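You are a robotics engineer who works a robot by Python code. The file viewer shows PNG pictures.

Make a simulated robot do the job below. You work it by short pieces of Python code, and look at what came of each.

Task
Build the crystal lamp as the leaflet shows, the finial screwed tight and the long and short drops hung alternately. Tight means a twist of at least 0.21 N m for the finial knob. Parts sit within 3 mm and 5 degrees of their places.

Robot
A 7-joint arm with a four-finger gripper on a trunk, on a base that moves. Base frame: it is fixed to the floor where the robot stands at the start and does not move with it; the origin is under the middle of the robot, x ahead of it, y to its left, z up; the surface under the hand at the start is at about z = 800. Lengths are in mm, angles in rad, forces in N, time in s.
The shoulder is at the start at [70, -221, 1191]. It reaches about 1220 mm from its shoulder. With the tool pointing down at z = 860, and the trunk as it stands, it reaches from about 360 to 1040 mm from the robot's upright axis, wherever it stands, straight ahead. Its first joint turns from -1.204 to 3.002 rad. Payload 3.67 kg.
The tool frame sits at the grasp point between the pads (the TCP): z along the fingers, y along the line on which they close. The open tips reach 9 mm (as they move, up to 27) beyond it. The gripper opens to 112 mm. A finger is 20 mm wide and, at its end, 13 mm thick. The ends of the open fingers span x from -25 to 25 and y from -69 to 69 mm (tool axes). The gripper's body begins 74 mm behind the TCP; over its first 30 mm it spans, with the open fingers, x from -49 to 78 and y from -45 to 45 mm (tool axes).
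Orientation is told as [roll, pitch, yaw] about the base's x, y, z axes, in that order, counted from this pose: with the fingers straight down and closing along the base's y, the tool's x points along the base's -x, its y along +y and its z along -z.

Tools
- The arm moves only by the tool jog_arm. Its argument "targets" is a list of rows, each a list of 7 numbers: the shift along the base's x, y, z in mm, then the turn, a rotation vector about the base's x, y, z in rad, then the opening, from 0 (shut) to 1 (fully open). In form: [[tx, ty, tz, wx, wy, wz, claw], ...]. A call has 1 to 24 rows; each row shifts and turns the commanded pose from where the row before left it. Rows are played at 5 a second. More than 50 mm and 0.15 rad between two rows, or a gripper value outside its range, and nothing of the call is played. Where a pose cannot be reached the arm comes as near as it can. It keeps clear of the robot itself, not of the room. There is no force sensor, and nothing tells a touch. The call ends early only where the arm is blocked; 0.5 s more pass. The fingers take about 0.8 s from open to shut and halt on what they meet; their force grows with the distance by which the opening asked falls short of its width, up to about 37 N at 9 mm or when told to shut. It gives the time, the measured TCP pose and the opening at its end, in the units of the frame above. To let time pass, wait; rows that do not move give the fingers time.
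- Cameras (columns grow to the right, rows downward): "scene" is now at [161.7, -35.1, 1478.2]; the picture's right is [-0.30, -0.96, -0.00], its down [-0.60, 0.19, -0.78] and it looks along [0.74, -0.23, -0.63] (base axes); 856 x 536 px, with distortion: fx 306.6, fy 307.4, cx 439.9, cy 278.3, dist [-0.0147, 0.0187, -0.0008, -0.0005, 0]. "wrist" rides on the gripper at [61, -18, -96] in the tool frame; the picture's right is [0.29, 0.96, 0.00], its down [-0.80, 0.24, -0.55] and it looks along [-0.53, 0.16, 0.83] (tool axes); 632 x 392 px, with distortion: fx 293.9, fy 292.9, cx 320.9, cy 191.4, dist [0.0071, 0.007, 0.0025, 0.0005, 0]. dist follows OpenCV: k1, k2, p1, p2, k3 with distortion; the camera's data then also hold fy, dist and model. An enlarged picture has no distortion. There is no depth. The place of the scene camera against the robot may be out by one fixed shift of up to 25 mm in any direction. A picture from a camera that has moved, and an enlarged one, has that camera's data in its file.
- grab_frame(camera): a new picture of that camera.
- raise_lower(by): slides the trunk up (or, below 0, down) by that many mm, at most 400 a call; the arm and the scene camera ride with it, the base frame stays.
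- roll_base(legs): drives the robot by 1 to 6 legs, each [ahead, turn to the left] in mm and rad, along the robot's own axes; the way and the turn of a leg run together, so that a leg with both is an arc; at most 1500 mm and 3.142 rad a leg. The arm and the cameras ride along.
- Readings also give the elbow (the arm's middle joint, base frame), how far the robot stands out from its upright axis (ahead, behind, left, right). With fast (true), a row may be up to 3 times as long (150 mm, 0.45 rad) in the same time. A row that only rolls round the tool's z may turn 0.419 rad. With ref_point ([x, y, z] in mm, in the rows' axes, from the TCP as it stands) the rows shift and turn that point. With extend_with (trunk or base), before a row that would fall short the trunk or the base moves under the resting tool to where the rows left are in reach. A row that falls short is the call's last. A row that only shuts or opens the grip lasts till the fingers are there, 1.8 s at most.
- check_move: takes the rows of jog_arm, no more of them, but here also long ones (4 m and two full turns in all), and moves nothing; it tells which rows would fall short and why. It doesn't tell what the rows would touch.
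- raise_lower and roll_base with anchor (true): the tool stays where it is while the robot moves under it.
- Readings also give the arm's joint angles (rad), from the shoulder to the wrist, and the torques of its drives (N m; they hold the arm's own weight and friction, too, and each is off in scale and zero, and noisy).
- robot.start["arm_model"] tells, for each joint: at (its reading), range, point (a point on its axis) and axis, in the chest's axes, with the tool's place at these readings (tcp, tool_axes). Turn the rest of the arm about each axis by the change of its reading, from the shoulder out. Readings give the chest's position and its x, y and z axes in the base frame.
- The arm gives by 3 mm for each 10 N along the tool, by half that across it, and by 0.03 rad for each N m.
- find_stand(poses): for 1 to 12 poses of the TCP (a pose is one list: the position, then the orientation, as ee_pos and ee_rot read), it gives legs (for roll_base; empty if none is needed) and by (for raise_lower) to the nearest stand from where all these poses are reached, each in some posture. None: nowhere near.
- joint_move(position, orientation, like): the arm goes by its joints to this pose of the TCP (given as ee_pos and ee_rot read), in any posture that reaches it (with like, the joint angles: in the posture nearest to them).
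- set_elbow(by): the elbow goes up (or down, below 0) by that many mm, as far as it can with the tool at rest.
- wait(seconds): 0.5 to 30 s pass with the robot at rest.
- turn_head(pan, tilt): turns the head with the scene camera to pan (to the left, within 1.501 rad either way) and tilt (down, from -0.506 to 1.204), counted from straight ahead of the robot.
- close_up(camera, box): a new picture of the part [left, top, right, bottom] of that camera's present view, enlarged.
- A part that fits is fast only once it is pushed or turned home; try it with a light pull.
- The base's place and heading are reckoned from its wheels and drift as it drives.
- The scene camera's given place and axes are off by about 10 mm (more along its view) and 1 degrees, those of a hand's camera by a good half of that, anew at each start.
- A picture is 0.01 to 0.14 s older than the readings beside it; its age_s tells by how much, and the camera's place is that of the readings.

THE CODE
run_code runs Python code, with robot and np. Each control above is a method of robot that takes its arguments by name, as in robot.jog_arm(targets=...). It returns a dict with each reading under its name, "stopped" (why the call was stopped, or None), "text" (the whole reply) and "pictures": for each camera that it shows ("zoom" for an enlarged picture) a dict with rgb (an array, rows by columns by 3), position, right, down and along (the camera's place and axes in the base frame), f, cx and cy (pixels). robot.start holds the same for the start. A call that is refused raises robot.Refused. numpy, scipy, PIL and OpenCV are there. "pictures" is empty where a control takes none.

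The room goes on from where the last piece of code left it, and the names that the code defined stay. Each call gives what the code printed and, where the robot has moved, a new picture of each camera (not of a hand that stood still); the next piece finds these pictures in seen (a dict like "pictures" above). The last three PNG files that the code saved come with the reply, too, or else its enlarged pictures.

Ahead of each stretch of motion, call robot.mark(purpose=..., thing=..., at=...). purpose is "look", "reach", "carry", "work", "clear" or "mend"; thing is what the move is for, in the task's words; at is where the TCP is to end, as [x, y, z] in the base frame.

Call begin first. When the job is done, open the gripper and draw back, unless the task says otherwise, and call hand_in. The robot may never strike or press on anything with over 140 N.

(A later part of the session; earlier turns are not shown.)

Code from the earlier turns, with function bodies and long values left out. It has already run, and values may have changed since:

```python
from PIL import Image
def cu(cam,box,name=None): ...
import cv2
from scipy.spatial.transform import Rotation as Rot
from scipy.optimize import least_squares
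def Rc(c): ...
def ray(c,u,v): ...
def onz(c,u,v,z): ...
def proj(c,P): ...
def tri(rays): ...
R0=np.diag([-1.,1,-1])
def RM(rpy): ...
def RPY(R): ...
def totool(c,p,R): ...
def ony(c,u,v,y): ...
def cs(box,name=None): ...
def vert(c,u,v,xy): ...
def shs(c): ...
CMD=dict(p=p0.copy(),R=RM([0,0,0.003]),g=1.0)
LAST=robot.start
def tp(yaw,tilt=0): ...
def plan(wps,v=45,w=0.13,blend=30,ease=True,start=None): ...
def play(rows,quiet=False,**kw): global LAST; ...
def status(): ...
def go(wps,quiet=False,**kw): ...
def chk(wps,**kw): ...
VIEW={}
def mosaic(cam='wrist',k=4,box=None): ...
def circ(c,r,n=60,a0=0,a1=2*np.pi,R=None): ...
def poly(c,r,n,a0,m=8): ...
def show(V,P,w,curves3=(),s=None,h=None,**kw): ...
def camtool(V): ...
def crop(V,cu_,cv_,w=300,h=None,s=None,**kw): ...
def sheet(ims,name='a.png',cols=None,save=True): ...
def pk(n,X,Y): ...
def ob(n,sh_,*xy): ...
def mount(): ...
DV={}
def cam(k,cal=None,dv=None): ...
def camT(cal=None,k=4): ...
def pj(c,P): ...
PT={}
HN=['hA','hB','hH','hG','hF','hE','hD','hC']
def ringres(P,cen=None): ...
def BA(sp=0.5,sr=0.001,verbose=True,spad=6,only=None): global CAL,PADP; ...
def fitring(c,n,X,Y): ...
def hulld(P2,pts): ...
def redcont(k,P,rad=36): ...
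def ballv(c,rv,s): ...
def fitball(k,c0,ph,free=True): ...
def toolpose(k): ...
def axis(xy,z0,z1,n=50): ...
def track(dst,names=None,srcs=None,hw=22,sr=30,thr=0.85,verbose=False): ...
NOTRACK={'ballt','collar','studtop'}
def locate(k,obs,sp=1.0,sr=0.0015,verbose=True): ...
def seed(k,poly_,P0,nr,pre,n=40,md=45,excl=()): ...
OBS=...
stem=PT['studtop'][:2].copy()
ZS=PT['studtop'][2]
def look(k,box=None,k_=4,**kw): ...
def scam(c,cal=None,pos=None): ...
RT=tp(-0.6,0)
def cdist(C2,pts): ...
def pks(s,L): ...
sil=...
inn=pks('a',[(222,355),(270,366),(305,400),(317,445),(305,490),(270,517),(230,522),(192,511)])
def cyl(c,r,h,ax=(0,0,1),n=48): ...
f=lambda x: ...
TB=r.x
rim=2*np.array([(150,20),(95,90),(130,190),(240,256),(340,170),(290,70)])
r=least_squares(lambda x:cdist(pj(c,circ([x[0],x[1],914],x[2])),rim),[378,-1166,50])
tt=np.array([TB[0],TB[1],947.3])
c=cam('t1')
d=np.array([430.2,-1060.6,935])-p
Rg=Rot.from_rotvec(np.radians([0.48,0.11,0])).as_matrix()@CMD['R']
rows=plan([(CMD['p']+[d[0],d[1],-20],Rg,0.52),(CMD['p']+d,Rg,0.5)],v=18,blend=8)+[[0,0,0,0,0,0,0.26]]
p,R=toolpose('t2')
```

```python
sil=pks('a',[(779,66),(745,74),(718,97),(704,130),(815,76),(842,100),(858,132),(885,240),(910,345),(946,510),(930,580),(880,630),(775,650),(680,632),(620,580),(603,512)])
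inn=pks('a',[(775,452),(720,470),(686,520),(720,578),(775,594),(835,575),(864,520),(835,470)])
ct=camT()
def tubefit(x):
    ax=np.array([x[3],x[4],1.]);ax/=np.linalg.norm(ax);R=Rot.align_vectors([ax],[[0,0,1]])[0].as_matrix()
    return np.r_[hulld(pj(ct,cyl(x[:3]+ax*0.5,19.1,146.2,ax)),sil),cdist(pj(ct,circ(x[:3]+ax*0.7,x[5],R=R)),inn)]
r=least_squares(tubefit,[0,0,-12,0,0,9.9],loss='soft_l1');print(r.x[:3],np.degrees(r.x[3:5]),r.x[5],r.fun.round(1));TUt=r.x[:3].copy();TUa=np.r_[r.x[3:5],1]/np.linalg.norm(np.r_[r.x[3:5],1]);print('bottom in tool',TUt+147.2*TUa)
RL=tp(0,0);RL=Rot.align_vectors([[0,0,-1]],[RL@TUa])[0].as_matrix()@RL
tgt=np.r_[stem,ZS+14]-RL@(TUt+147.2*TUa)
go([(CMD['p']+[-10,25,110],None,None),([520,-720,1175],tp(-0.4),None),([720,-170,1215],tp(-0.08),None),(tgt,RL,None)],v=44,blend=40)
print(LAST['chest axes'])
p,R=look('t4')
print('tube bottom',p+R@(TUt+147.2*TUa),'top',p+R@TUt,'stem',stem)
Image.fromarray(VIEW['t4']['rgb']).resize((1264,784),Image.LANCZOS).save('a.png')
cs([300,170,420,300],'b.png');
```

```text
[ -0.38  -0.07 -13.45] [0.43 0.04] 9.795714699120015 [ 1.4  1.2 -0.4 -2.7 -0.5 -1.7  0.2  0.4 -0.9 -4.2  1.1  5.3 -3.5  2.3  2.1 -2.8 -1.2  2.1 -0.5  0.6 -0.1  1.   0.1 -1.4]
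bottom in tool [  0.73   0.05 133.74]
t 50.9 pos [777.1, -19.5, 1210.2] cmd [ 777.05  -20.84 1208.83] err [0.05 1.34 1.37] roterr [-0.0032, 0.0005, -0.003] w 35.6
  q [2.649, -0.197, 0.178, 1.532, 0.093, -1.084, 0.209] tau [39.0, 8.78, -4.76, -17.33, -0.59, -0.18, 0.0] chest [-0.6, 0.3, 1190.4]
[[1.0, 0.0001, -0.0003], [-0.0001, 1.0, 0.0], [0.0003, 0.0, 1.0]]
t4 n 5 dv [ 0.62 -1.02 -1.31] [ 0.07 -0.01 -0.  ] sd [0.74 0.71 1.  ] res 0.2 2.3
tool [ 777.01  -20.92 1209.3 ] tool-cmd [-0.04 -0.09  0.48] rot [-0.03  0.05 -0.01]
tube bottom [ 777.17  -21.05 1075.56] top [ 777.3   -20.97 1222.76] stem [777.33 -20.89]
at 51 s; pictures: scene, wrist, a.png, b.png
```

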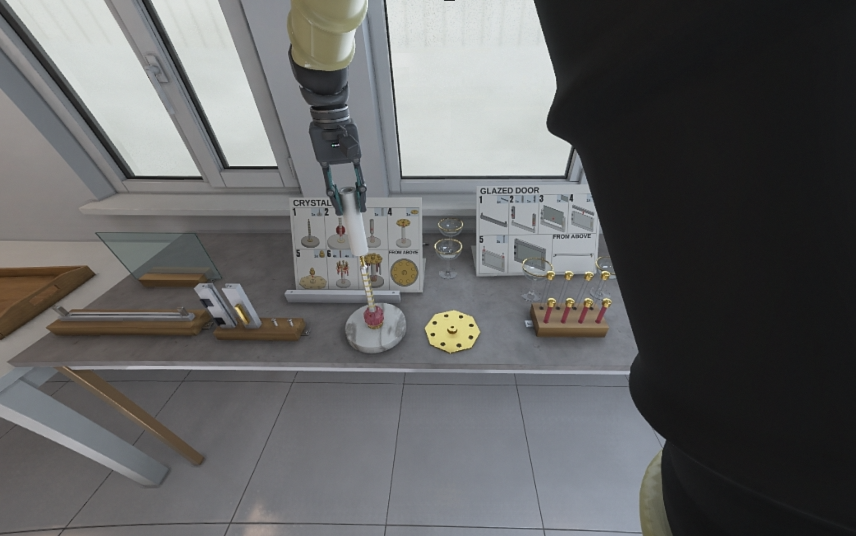

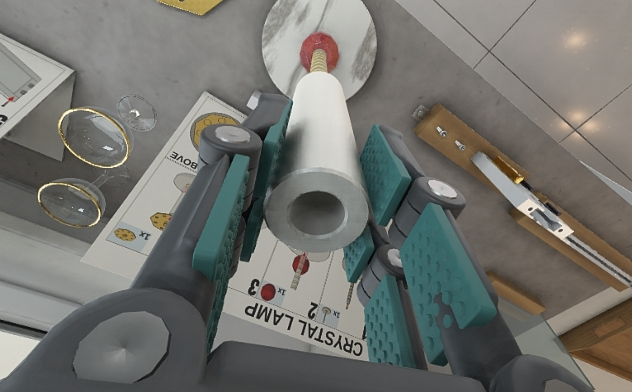

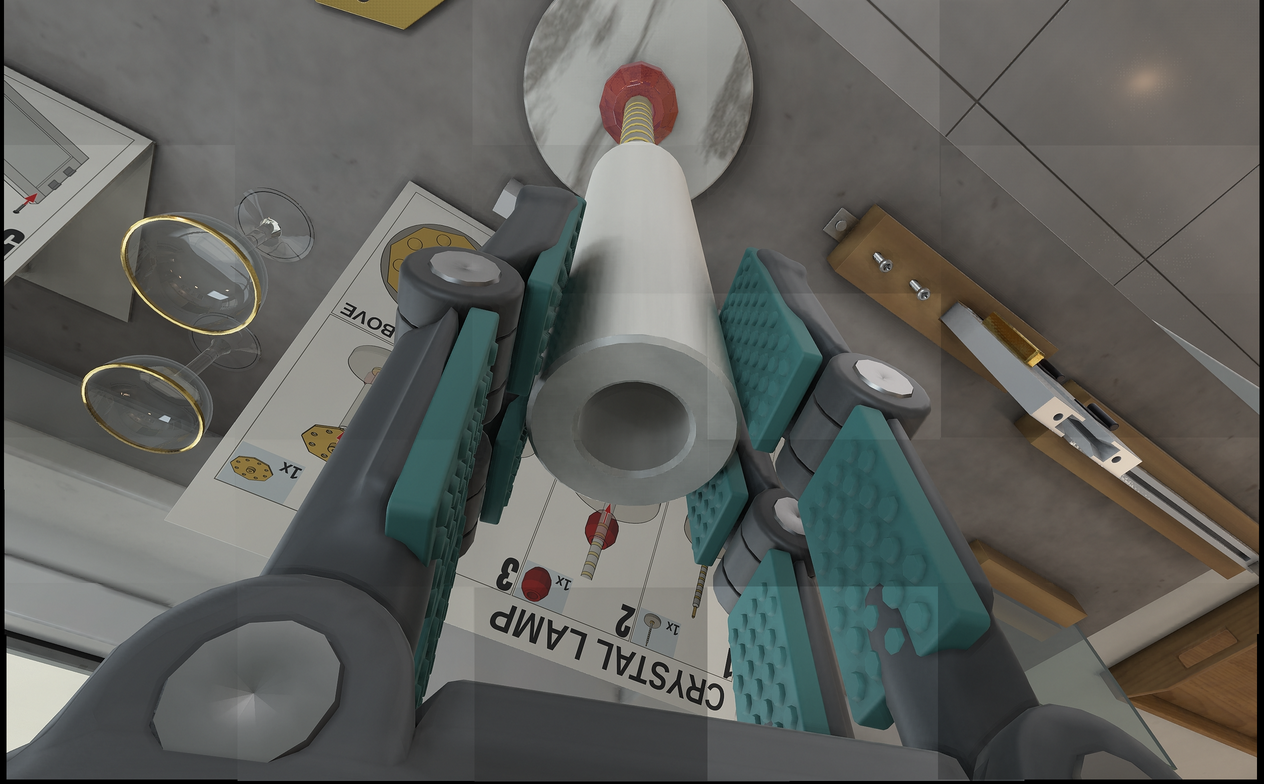

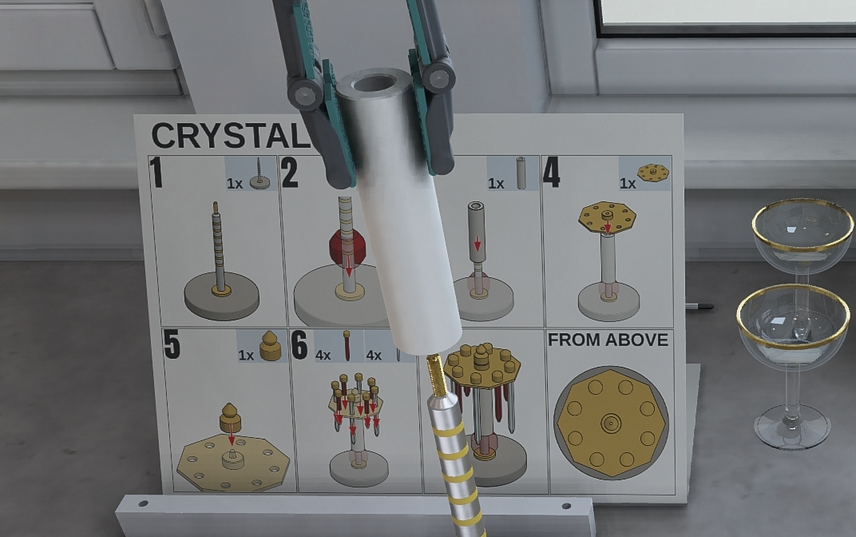

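```python
def ringz(k,xy,r=9.15):
    c=cam(k);d=c['position'][:2]-xy;d/=np.linalg.norm(d);zs=np.arange(885,1026,0.1)
    uv=pj(c,np.c_[np.tile(xy+r*d,(len(zs),1)),zs]);a=cv2.remap(VIEW[k]['rgb'].astype(np.float32),uv[None,:,0].astype(np.float32),uv[None,:,1].astype(np.float32),cv2.INTER_LINEAR)[0]
    y=((a[:,0]+a[:,1])/2-a[:,2])/(a.sum(1)/3+5);m=y>0.35;e=np.nonzero(np.diff(m.astype(int)))[0];return zs[e].round(1)
for k in('w4','w1','w9','w10','w11','t4'):print(k,ringz(k,stem))
c=cam('t4')
sheet([show(c,[*stem,930],260,[circ([*stem,z],9.15,40) for z in(1010,)]+[cyl(p+R@TUt,19.1,147.2,R@TUa,90)],s=3)])
```

```text
w4 [ 936.1  941.3  954.1  959.3  972.1  977.1  990.1  995.  1008.1 1013.1]
w1 [ 899.4  904.3  917.4  922.4  935.4  940.3  953.3  958.2  971.3  976.2  989.2  994.1 1007.2 1012.1]
w9 [1008.  1013.1]
w10 [ 935.9  940.9  953.8  954.2  969.1  974.3 1007.5 1012.4]
w11 [898.9 903.9 916.8 921.8]
t4 [ 905.1  912.3  923.9  929.7  941.8  947.2  959.5  965.3  977.5  982.9  995.2 1000.5 1013.  1018.2]
at 51 s; pictures: a.png
```

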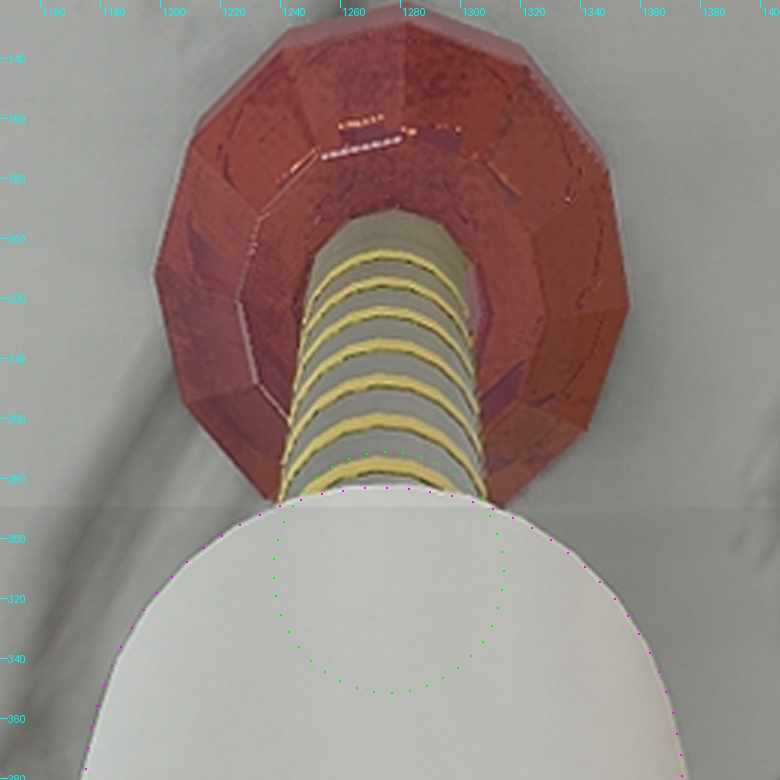

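```python
def stemfit(k,zmax=1015,r=9.15):
    c=cam(k);a=cv2.GaussianBlur(VIEW[k]['rgb'].astype(np.float32),(0,0),0.7);Y=((a[...,0]+a[...,1])/2-a[...,2])/(a.sum(2)/3+5)*(a[...,1]>0.8*a[...,0])
    d=c['position'][:2]-stem;a0=np.arctan2(d[1],d[0]);zs=[902+18*i for i in range(7) if 902+18*i<zmax];best=[]
    base=np.vstack([circ([0,0,z+dz],r,21,a0-1.2,a0+1.32) for z in zs for dz in(-1.2,0,1.2)]);neg=base+[0,0,9]
    def sc(dx,dy):
        o=np.r_[stem+[dx,dy],0];s=[]
        for b in(base,neg):
            uv=pj(c,b+o).astype(np.float32);s.append(cv2.remap(Y,uv[None,:,0],uv[None,:,1],cv2.INTER_LINEAR).mean())
        return s[0]-s[1]
    g=np.arange(-2.2,2.21,0.1);S=np.array([[sc(x,y) for y in g] for x in g]);i,j=np.unravel_index(S.argmax(),S.shape);return stem+[g[i],g[j]],S.max()
s4=stemfit('t4',1000);print(s4)
b=p+R@(TUt+147.2*TUa);d=s4[0]-b[:2];print(d)
play([[d[0],d[1],-6,0,0,0,.26],[0,0,-14,0,0,0,.26],[0,0,-13,0,0,0,.26],[0,0,-7,0,0,0,.26]])
p,R=look('t5',box=(0,0,632,290))
b=p+R@(TUt+147.2*TUa);s5=stemfit('t5',970);print(s5,b,'offset',s5[0]-b[:2],'top',p+R@TUt)
c=cam('t5');sheet([show(c,[*stem,930],260,[circ([*s5[0],z],9.15,40) for z in(956,)]+[cyl(p+R@TUt,19.1,147.2,R@TUa,90)],s=2)])
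```

```text
(array([778.43, -21.09]), np.float32(0.25167274))
[ 1.25 -0.04]
t 52.1 pos [777.3, -19.6, 1169.5] cmd [ 778.3   -20.88 1168.83] err [-1.    1.28  0.67] roterr [-0.0032, 0.0005, -0.003] w 35.6
  q [2.613, -0.204, 0.176, 1.566, 0.094, -1.016, 0.208] tau [40.15, 9.75, -4.14, -16.79, -0.48, -0.11, -0.03] chest [-0.4, 0.1, 1190.4]
t5 n 5 dv [ 0.94 -1.45 -0.57] [ 0.09 -0.03 -0.04] sd [0.77 0.66 0.73] res 0.28 2.2
tool [ 778.21  -21.35 1168.43] tool-cmd [-0.09 -0.47 -0.39] rot [-0.04  0.06  0.01]
(array([778.53, -21.39]), np.float32(0.28097737)) [ 778.35  -21.51 1034.69] offset [0.18 0.12] top [ 778.5   -21.39 1181.89]
at 52 s; pictures: scene, wrist, a.png
```

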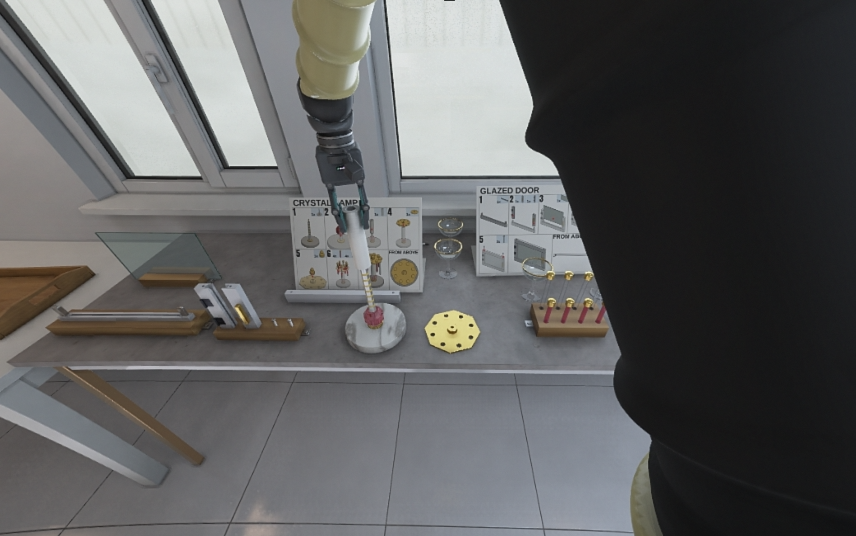

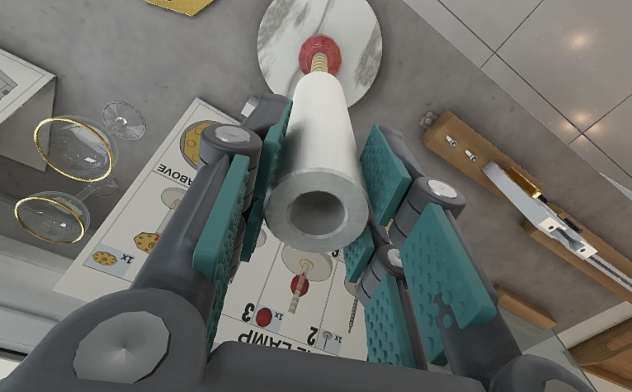

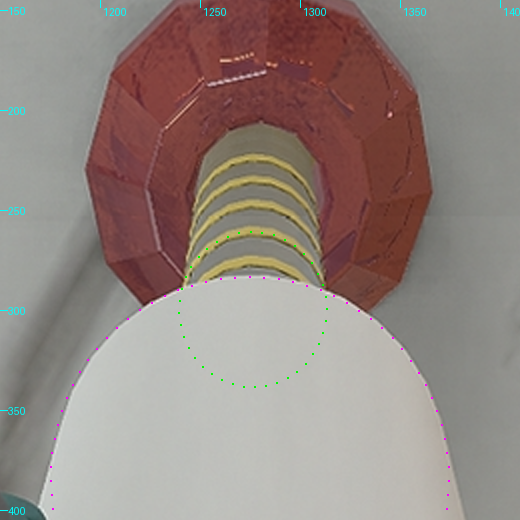

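```python
play([[0.1,0.1,-3,0,0,0,.26],[0,0,-4,0,0,0,.26],[0,0,-6,0,0,0,.26],[0,0,-8,0,0,0,.26],[0,0,-9,0,0,0,.26]])
e=np.array(LAST['ee_pos'])-CMD['p']
VIEW['t6']=mosaic(box=(240,40,400,280))
def shift(k1,k2,box):
    a,b_=[cv2.cvtColor(VIEW[k]['rgb'],cv2.COLOR_RGB2GRAY) for k in(k1,k2)];x0,y0,x1,y1=box
    m=cv2.matchTemplate(b_[y0-25:y1+25,x0-25:x1+25],a[y0:y1,x0:x1],cv2.TM_CCOEFF_NORMED);j,i=np.unravel_index(m.argmax(),m.shape);return i-25,j-25,float(m.max())
s_=shift('t5','t6',(1150,750,1400,960));print(s_)
if e[2]<2.5 and abs(s_[0])+abs(s_[1])<5:
    play(plan([(CMD['p']+[0,0,-116],None,None)],v=17)+[[0,0,-4,0,0,0,.26],[0,0,-2.5,0,0,0,.26]])
    p,R=look('t7');print(shift('t5','t7',(1150,750,1400,960)),'bottom',p+R@(TUt+147.2*TUa))
    Image.fromarray(VIEW['t7']['rgb']).resize((1264,784),Image.LANCZOS).save('a.png')
    cs([335,245,420,360],'b.png');
```

```text
t 53.5 pos [776.4, -19.8, 1138.5] cmd [ 778.4   -20.78 1138.83] err [-2.    0.98 -0.33] roterr [-0.0022, -0.0015, -0.003] w 35.6
  q [2.588, -0.209, 0.176, 1.592, 0.094, -0.96, 0.208] tau [40.03, 10.14, -4.35, -16.04, -0.51, -0.28, -0.07] chest [-0.7, 0.2, 1190.4]
(np.int64(0), np.int64(-1), 0.990933895111084)
t 55.8 pos [779.2, -21.1, 1020.5] cmd [ 778.4   -20.78 1016.33] err [ 0.8  -0.32  4.17] roterr [-0.0032, 0.0005, -0.003] w 35.6
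  q [2.447, -0.232, 0.162, 1.637, 0.093, -0.777, 0.209] tau [39.61, 7.39, -4.15, -12.92, -0.57, -0.02, -0.01] chest [-0.9, 0.1, 1190.5]
t7 n 16 dv [ 0.6  -0.4   0.42] [ 0.03 -0.05 -0.06] sd [0.41 0.49 0.41] res 0.25 1.2
tool [ 778.6   -20.79 1019.89] tool-cmd [ 0.2  -0.01  3.56] rot [-0.16  0.06 -0.08]
(np.int64(4), np.int64(-4), -0.031195489689707756) bottom [778.75 -21.23 886.14]
at 56 s; pictures: scene, wrist, a.png, b.png
```

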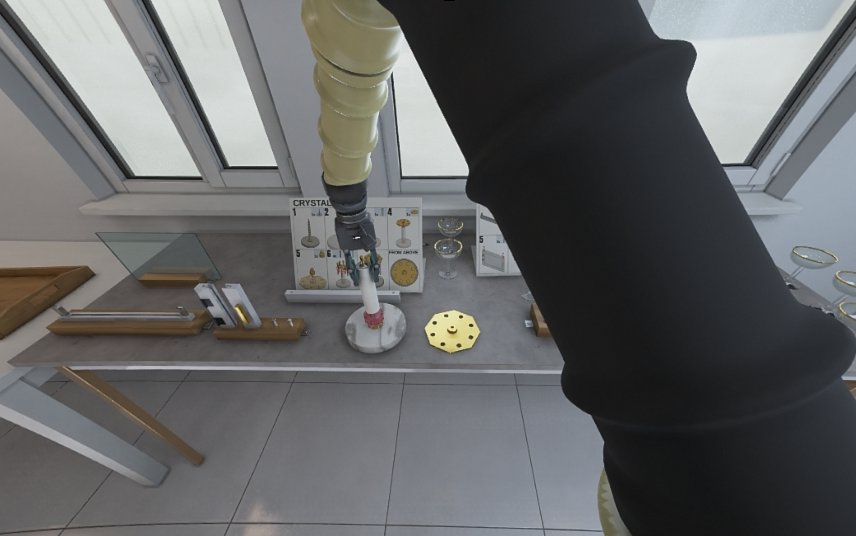

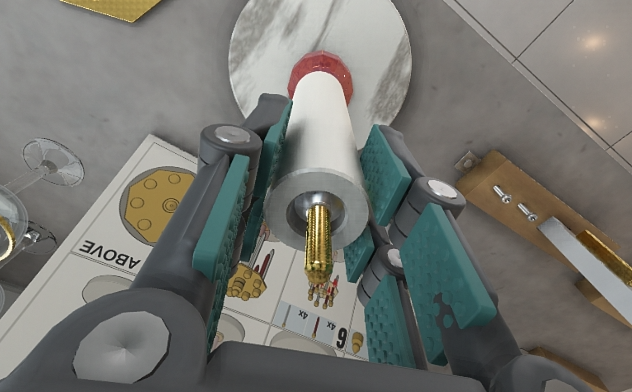

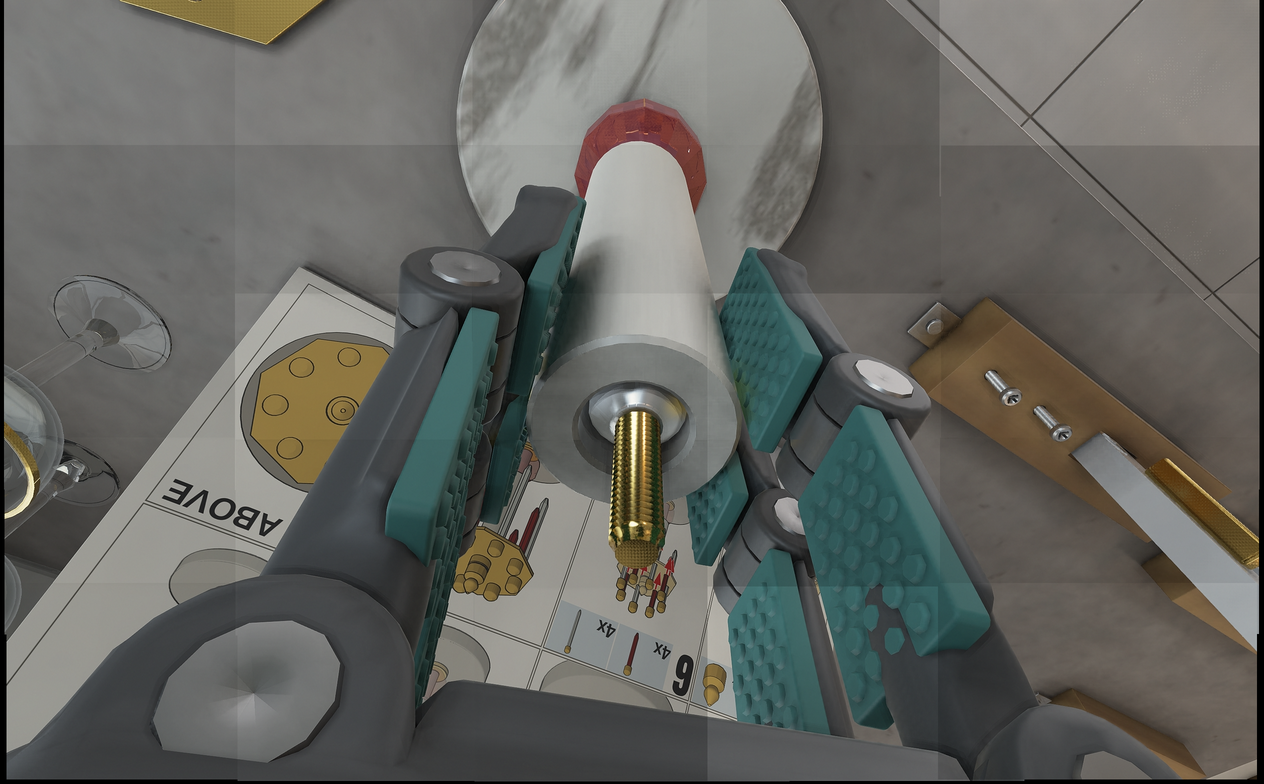

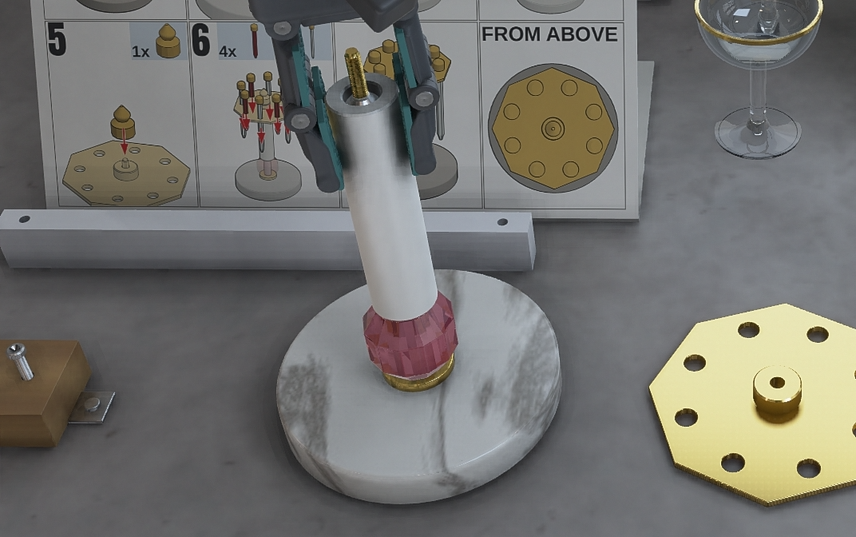

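```python
sheet([crop(VIEW['t7'],1275,980,420,s=1.6)],'b.png')
robot.mark(purpose='clear',thing='white sleeve',at=[718,-25,1035])
play([[0,0,3,0,0,0,.46]],quiet=True)
RP=tp(-0.085,0);hub=PT['hub'].copy()
robot.mark(purpose='reach',thing='brass crown plate',at=[hub[0],hub[1],831.5])
go([([712,-23,1035],tp(0,0),0.46),([706,-135,1015],tp(-0.03),0.45),([hub[0]+1,hub[1],900],RP,0.44),([hub[0]+1,hub[1],868],RP,0.44)],v=40,blend=18)
p,R=look('p0')
c=cam('p0')
sheet([show(c,hub,1000,[circ(PT[n],6.8,24) for n in HN]+[circ(hub,4.3,24),circ(hub,14.5)],s=0.9)])
cs([335,245,420,360],'c.png');
```

```text
t 59.5 pos [709.3, -227.6, 868.7] cmd [ 711.06 -228.16  868.  ] err [-1.76  0.56  0.7 ] roterr [0.0022, 0.0018, 0.001] w 48.8
  q [2.309, 0.005, -0.009, 1.885, 0.014, -0.426, 0.063] tau [42.86, -2.99, -2.32, -8.61, -0.57, -0.04, 0.01] chest [-0.8, -0.1, 1190.4]
p0 n 5 dv [-2.21 -0.98  3.74] [-0.02 -0.01  0.19] sd [0.27 0.28 0.31] res 1.42 4.5
tool [ 707.18 -228.6   872.88] tool-cmd [-3.88 -0.44  4.88] rot [0.22 0.05 0.22]
at 59 s; pictures: scene, wrist, b.png, a.png, c.png
```

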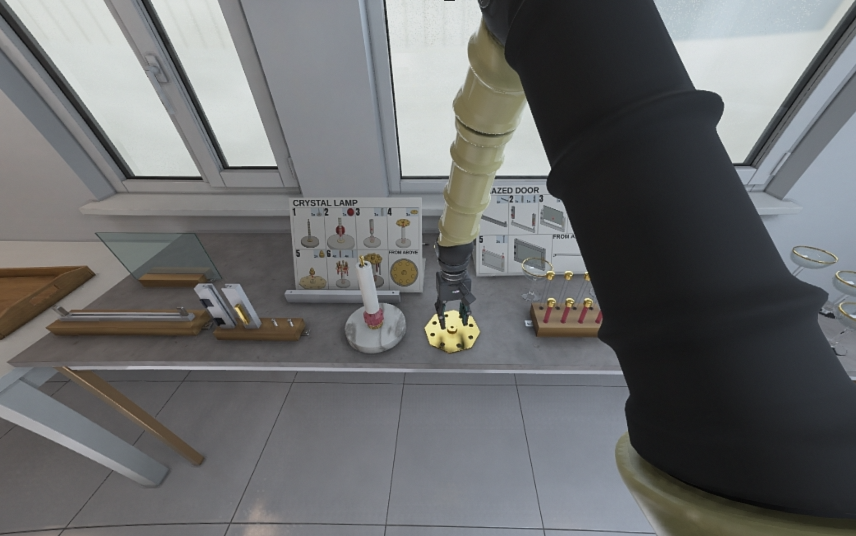

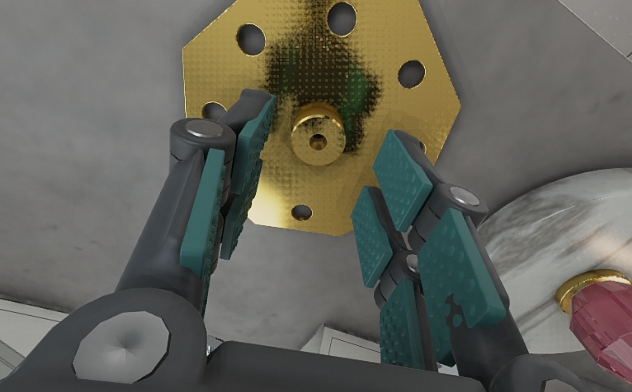

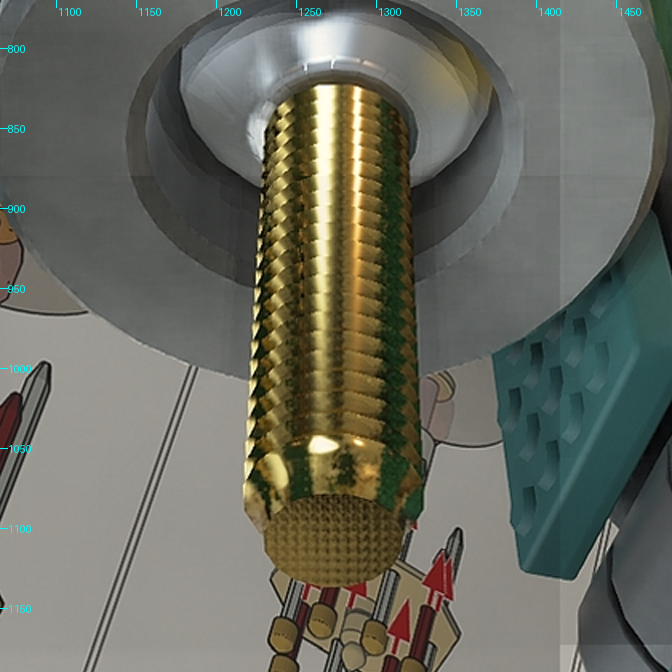

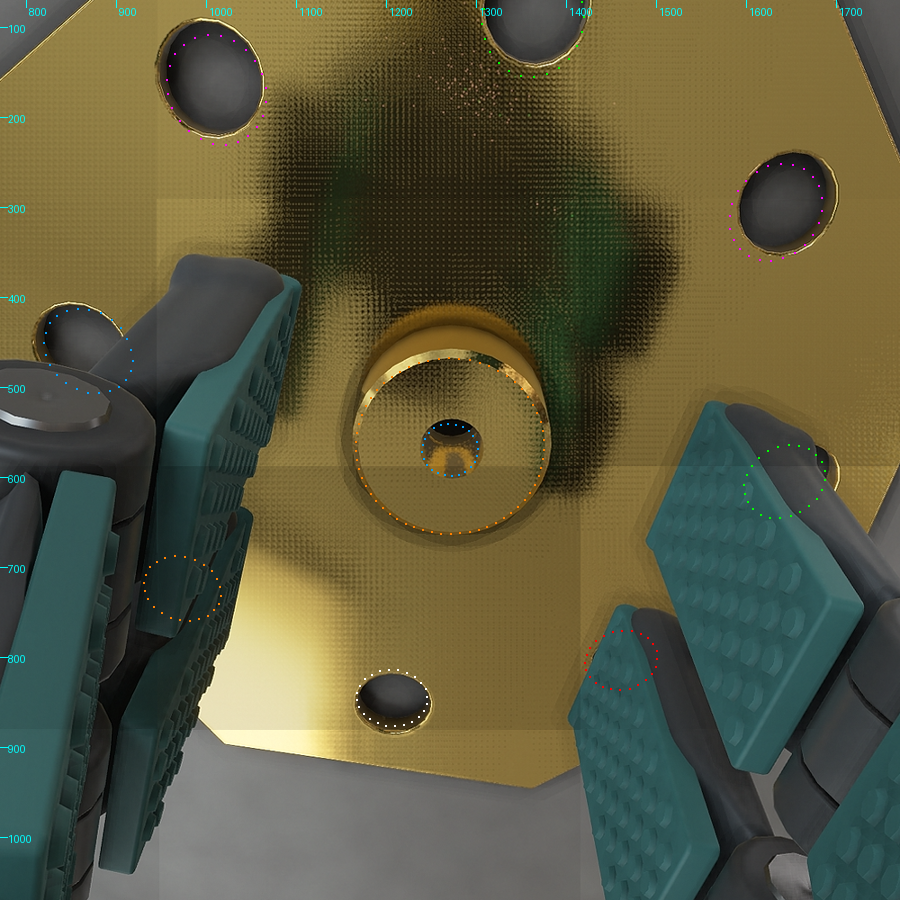

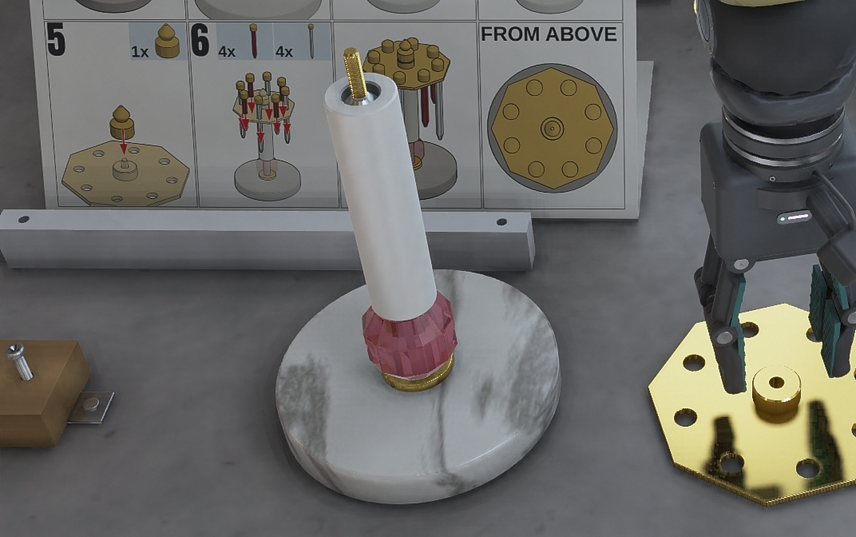

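```python
print([o for o in OBS if o[1]=='p0'])
OBS[:]=[o for o in OBS if o[1]!='p0'];DV.pop('p0')
ob('hB','a',(211,78));ob('hC','a',(788,202));ob('hF','a',(394,703));ob('hub','a',(451,448));ob('studtop','b',(333,540))
NOTRACK|=set(HN)|{'hub'}
sheet([crop(VIEW['p0'],1365,90,200,s=2),crop(VIEW['p0'],1003,155,200,s=2),crop(VIEW['p0'],1273,567,260,s=400/260)],'c.png')
BA(sp=0.9,sr=0.0015,only=['collar','studtop','hub','hA','hF'])
for k in('t4','t5','t7','p0'):
    p,R=toolpose(k);print(k,p,p-VIEW[k]['cmdp'])
```

```text
[('hA', 'p0', np.float64(1363.8337986320257), np.float64(90.63696464896202)), ('hB', 'p0', np.float64(1011.3078917264938), np.float64(172.46599259972572)), ('hC', 'p0', np.float64(1631.0736740231514), np.float64(310.6755636334419)), ('hF', 'p0', np.float64(1206.5766164958477), np.float64(844.4505489170551)), ('hH', 'p0', np.float64(866.8445024490356), np.float64(458.17675833404064))]
cal [ 0.37 -0.86  1.23] [0.57 0.19 0.37] pad [ 24.51   5.12  24.5    5.42  21.69 -23.09  36.19] rms 0.31 6.67 camT [ 60.37 -17.3  -95.87]
  w0 [-1.08  0.13  0.62] [-0.02  0.01  0.04]
  w1 [ 0.92 -0.04 -0.31] [-0.05  0.02 -0.02]
  w2 [0.26 0.09 0.39] [ 0.02 -0.03  0.03]
  w4 [0.23 0.52 1.68] [ 0.04  0.01 -0.01]
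  w8 [-0.46  1.09 -1.11] [-0.04  0.05  0.01]
  w9 [ 0.76  0.16 -0.13] [ 0.03 -0.02  0.02]
  w10 [-0.11 -1.25 -0.35] [-0.02  0.01 -0.05]
  w11 [-0.87  0.09 -0.13] [0.04 0.   0.03]
  t4 [ 0.08 -0.23 -0.5 ] [ 0.04  0.01 -0.01]
  t5 [ 0.31 -0.42  0.03] [ 0.04 -0.02 -0.04]
  t7 [0.05 0.13 0.36] [ 0.01 -0.09  0.  ]
  p0 [-0.2  -0.32 -0.25] [-0.03  0.02  0.  ]
  hub [ 710.3  -227.74  817.45] 1.3
  hA [ 652.28 -228.13  805.12] 0.4
  hF [ 768.3  -227.27  805.12] 0.6
  studtop [ 777.33  -20.02 1062.05] 0.3
  collar [777.33 -19.99 833.29] 2.0
t4 [ 776.44  -20.18 1210.08] [-0.61  0.65  1.26]
t5 [ 777.55  -20.42 1168.99] [-0.74  0.45  0.17]
t7 [ 778.1   -20.23 1019.86] [-0.29  0.54  3.54]
p0 [ 709.18 -228.16  868.85] [-1.88  0.    0.85]
at 59 s; pictures: c.png
```

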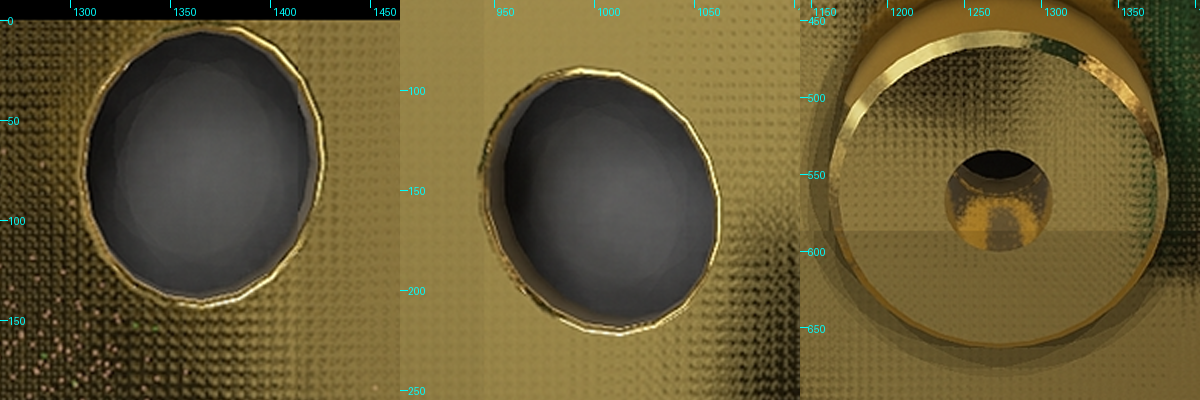

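```python
ob('hA','c',(204,166))
stem=PT['studtop'][:2].copy();ZS=PT['studtop'][2];hub=PT['hub'].copy()
p,R=toolpose('p0');d=np.r_[hub[:2],831.0]-p
play(plan([(CMD['p']+d,None,0.38)],v=14)+[[0,0,0,0,0,0,0.14]])
VIEW['p1']=mosaic(box=(150,0,480,270))
assert 24<LAST['width']<31
robot.mark(purpose='carry',thing='brass crown plate onto the stud',at=[*stem,1064])
play([[0,0,4,0,0,0,.14],[0,0,8,0,0,0,.14],[0,0,8,0,0,0,.14]])
VIEW['p2']=mosaic(box=(150,0,480,270))
sheet([crop(VIEW['p1'],1280,530,1100,h=1060,s=.68),crop(VIEW['p2'],1280,530,1100,h=1060,s=.68)])
cs([415,290,495,360],'b.png');
```

```text
t 61.3 pos [711.1, -228.9, 832.5] cmd [ 712.18 -227.74  830.15] err [-1.08 -1.16  2.35] roterr [0.0028, -0.0022, -0.001] w 28.0
  q [2.244, 0.007, -0.009, 1.864, 0.014, -0.377, 0.063] tau [41.07, -3.27, -2.74, -7.13, -0.53, 0.2, -0.1] chest [-1.0, 0.1, 1190.4]
t 62.4 pos [711.5, -228.0, 849.9] cmd [ 712.18 -227.74  850.15] err [-0.68 -0.26 -0.25] roterr [-0.0013, -0.0039, 0.002] w 28.0
  q [2.276, 0.002, -0.009, 1.874, 0.014, -0.398, 0.063] tau [45.49, -2.0, -3.06, -9.28, -0.6, -0.23, -0.06] chest [-0.5, -0.1, 1190.3]
at 62 s; pictures: scene, wrist, a.png, b.png
```

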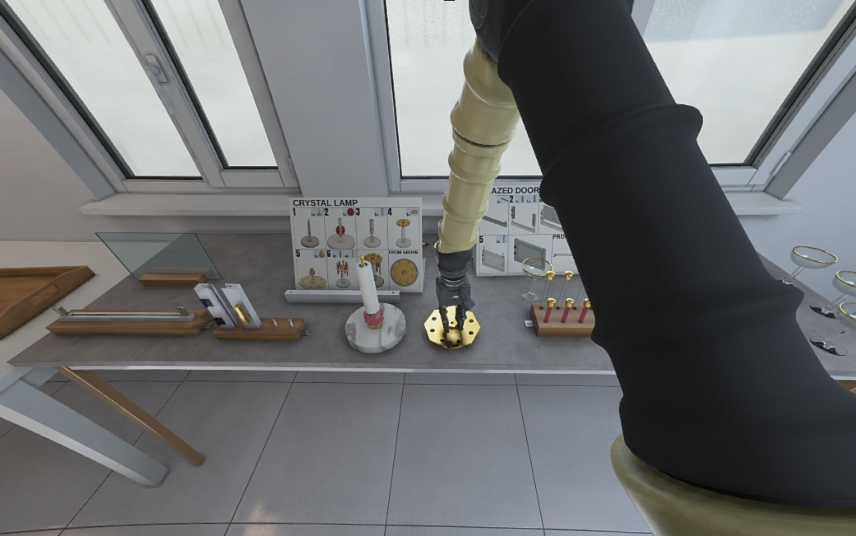

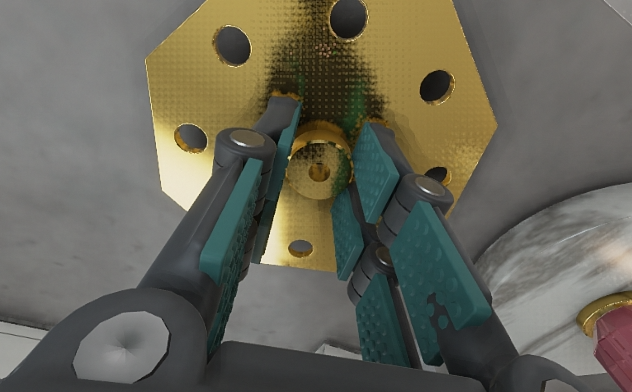

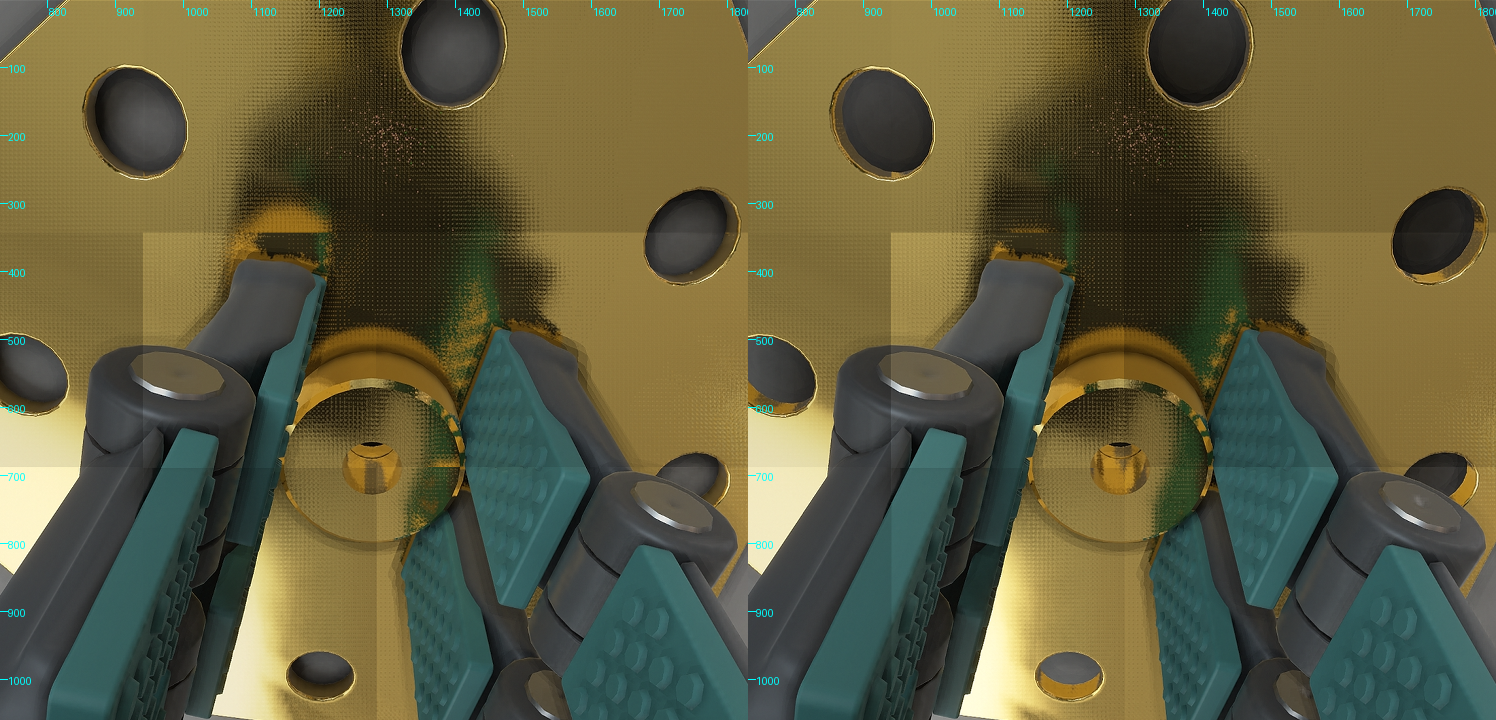

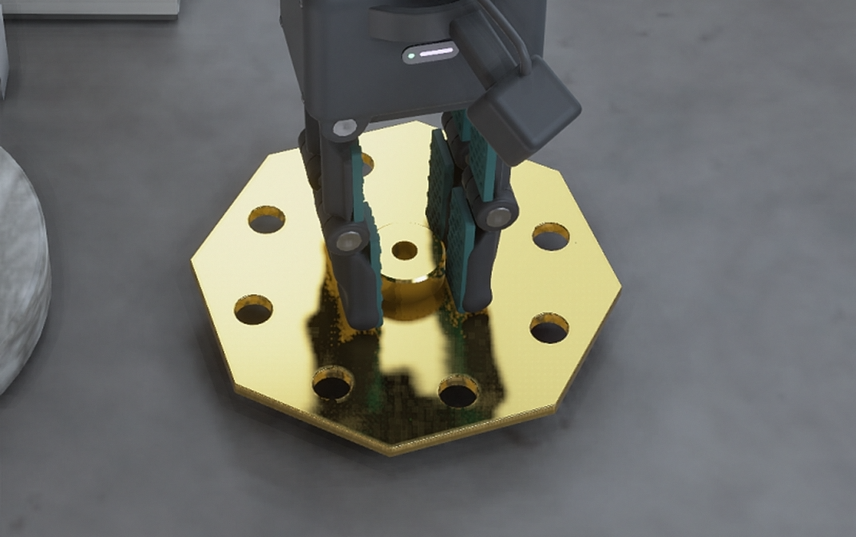

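```python
def bb(s,l=None,r=None,t=None,b=None,ref=None):
    X=ref[0] if ref else (l or r);Y=ref[1] if ref else (t or b)
    return [pk(s,l,Y)[1] if l else None,pk(s,r,Y)[1] if r else None,pk(s,X,t)[2] if t else None,pk(s,X,b)[2] if b else None]
def bbres(c,C3,B):
    uv=pj(c,C3);e=[uv[:,0].min(),uv[:,0].max(),uv[:,1].min(),uv[:,1].max()];return [a-b for a,b in zip(e,B) if b is not None]
RH=np.mean([np.hypot(*(PT[n][:2]-PT['hub'][:2])) for n in HN]);HH=PT['hub'][2]-PT['hA'][2];print(RH,HH)
Bs={5:bb('a',831,935,66,181),3:bb('a',1391,1488,187,284),4:bb('a',1146,1253,None,109),0:bb('a',1034,1104,651,701),6:bb('a',None,817,335,416),2:bb('a',None,1477,451,None)};Bh=bb('a',1090,1149,443,494)
ct=camT()
def platef(x,c=ct,base=R0.T):
    R=base@Rot.from_rotvec([x[3],x[4],0]).as_matrix()@Rot.from_rotvec([0,0,x[5]]).as_matrix();o=[]
    for i,B in Bs.items():o+=bbres(c,circ(x[:3]+R@[RH*np.cos(i*np.pi/4),RH*np.sin(i*np.pi/4),0],x[6],120,R=R),B)
    o+=bbres(c,circ(x[:3]+R@[0,0,HH],x[7],120,R=R),Bh);return np.array(o)
r=least_squares(platef,[0,0,26,0,0,0.09,7.5,4.3]);print(r.x[:3],np.degrees(r.x[3:6]),r.x[6:],r.fun.round(1));PL=r.x
PLR=R0.T@Rot.from_rotvec([PL[3],PL[4],0]).as_matrix()@Rot.from_rotvec([0,0,PL[5]]).as_matrix()
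for k in('t4','t5','t7'):
    p,R=toolpose(k);print(k,'stud in cmd frame',PT['studtop']-(p-VIEW[k]['cmdp']),np.degrees(Rot.from_matrix(R@VIEW[k]['cmdR'].T).as_rotvec()))
```

```text
58.010559209725244 12.3284530117445
[ 0.4   0.46 27.39] [-0.16  0.01  5.78] [7.14 4.67] [-0.6  0.2  0.4 -1.1 -1.  -0.9 -0.7  1.1 -0.3  0.3  0.5  2.1 -1.1  0.3 -0.4 -0.8 -0.9 -0.2  0.9  0.3  0.9  0.6  0.1  0.5]
t4 stud in cmd frame [ 777.94  -20.67 1060.79] [-0.06  0.07 -0.02]
t5 stud in cmd frame [ 778.08  -20.47 1061.88] [-0.1   0.07  0.01]
t7 stud in cmd frame [ 777.63  -20.56 1058.51] [-0.18  0.01 -0.02]
at 62 s; pictures: none, as the robot has not moved
```

```python
R_=tp(0,0)
go([([712,-222,1010],tp(-0.06),None),([735,-160,1122],tp(-0.02),None),([778.3,-21,1122],R_,None),([778.3,-21,1100],R_,None)],v=36,blend=18)
p,R=look('p3')
print('hole',p+R@PL[:3],'stud',PT['studtop'])
Image.fromarray(VIEW['p3']['rgb']).resize((1264,784),Image.LANCZOS).save('a.png')
zs=cs([325,215,405,290],'b.png');
```

```text
t 65.8 pos [777.7, -21.4, 1101.7] cmd [ 778.3  -21.  1100. ] err [-0.6 -0.4  1.7] roterr [0.003, -0.001, -0.005] w 26.7
  q [2.546, -0.218, 0.166, 1.611, 0.112, -0.908, 0.197] tau [42.07, 9.31, -4.12, -16.19, -0.63, -0.2, -0.07] chest [-0.5, -0.0, 1190.8]
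p3 n 5 dv [1.01 0.11 0.37] [ 0.   -0.05  0.02] sd [0.75 0.55 0.64] res 0.12 0.3
tool [ 777.03  -21.18 1101.59] tool-cmd [-1.27 -0.18  1.59] rot [ 0.22 -0.02 -0.2 ]
hole [ 776.64  -20.62 1074.2 ] stud [ 777.33  -20.02 1062.05]
at 66 s; pictures: scene, wrist, a.png, b.png
```

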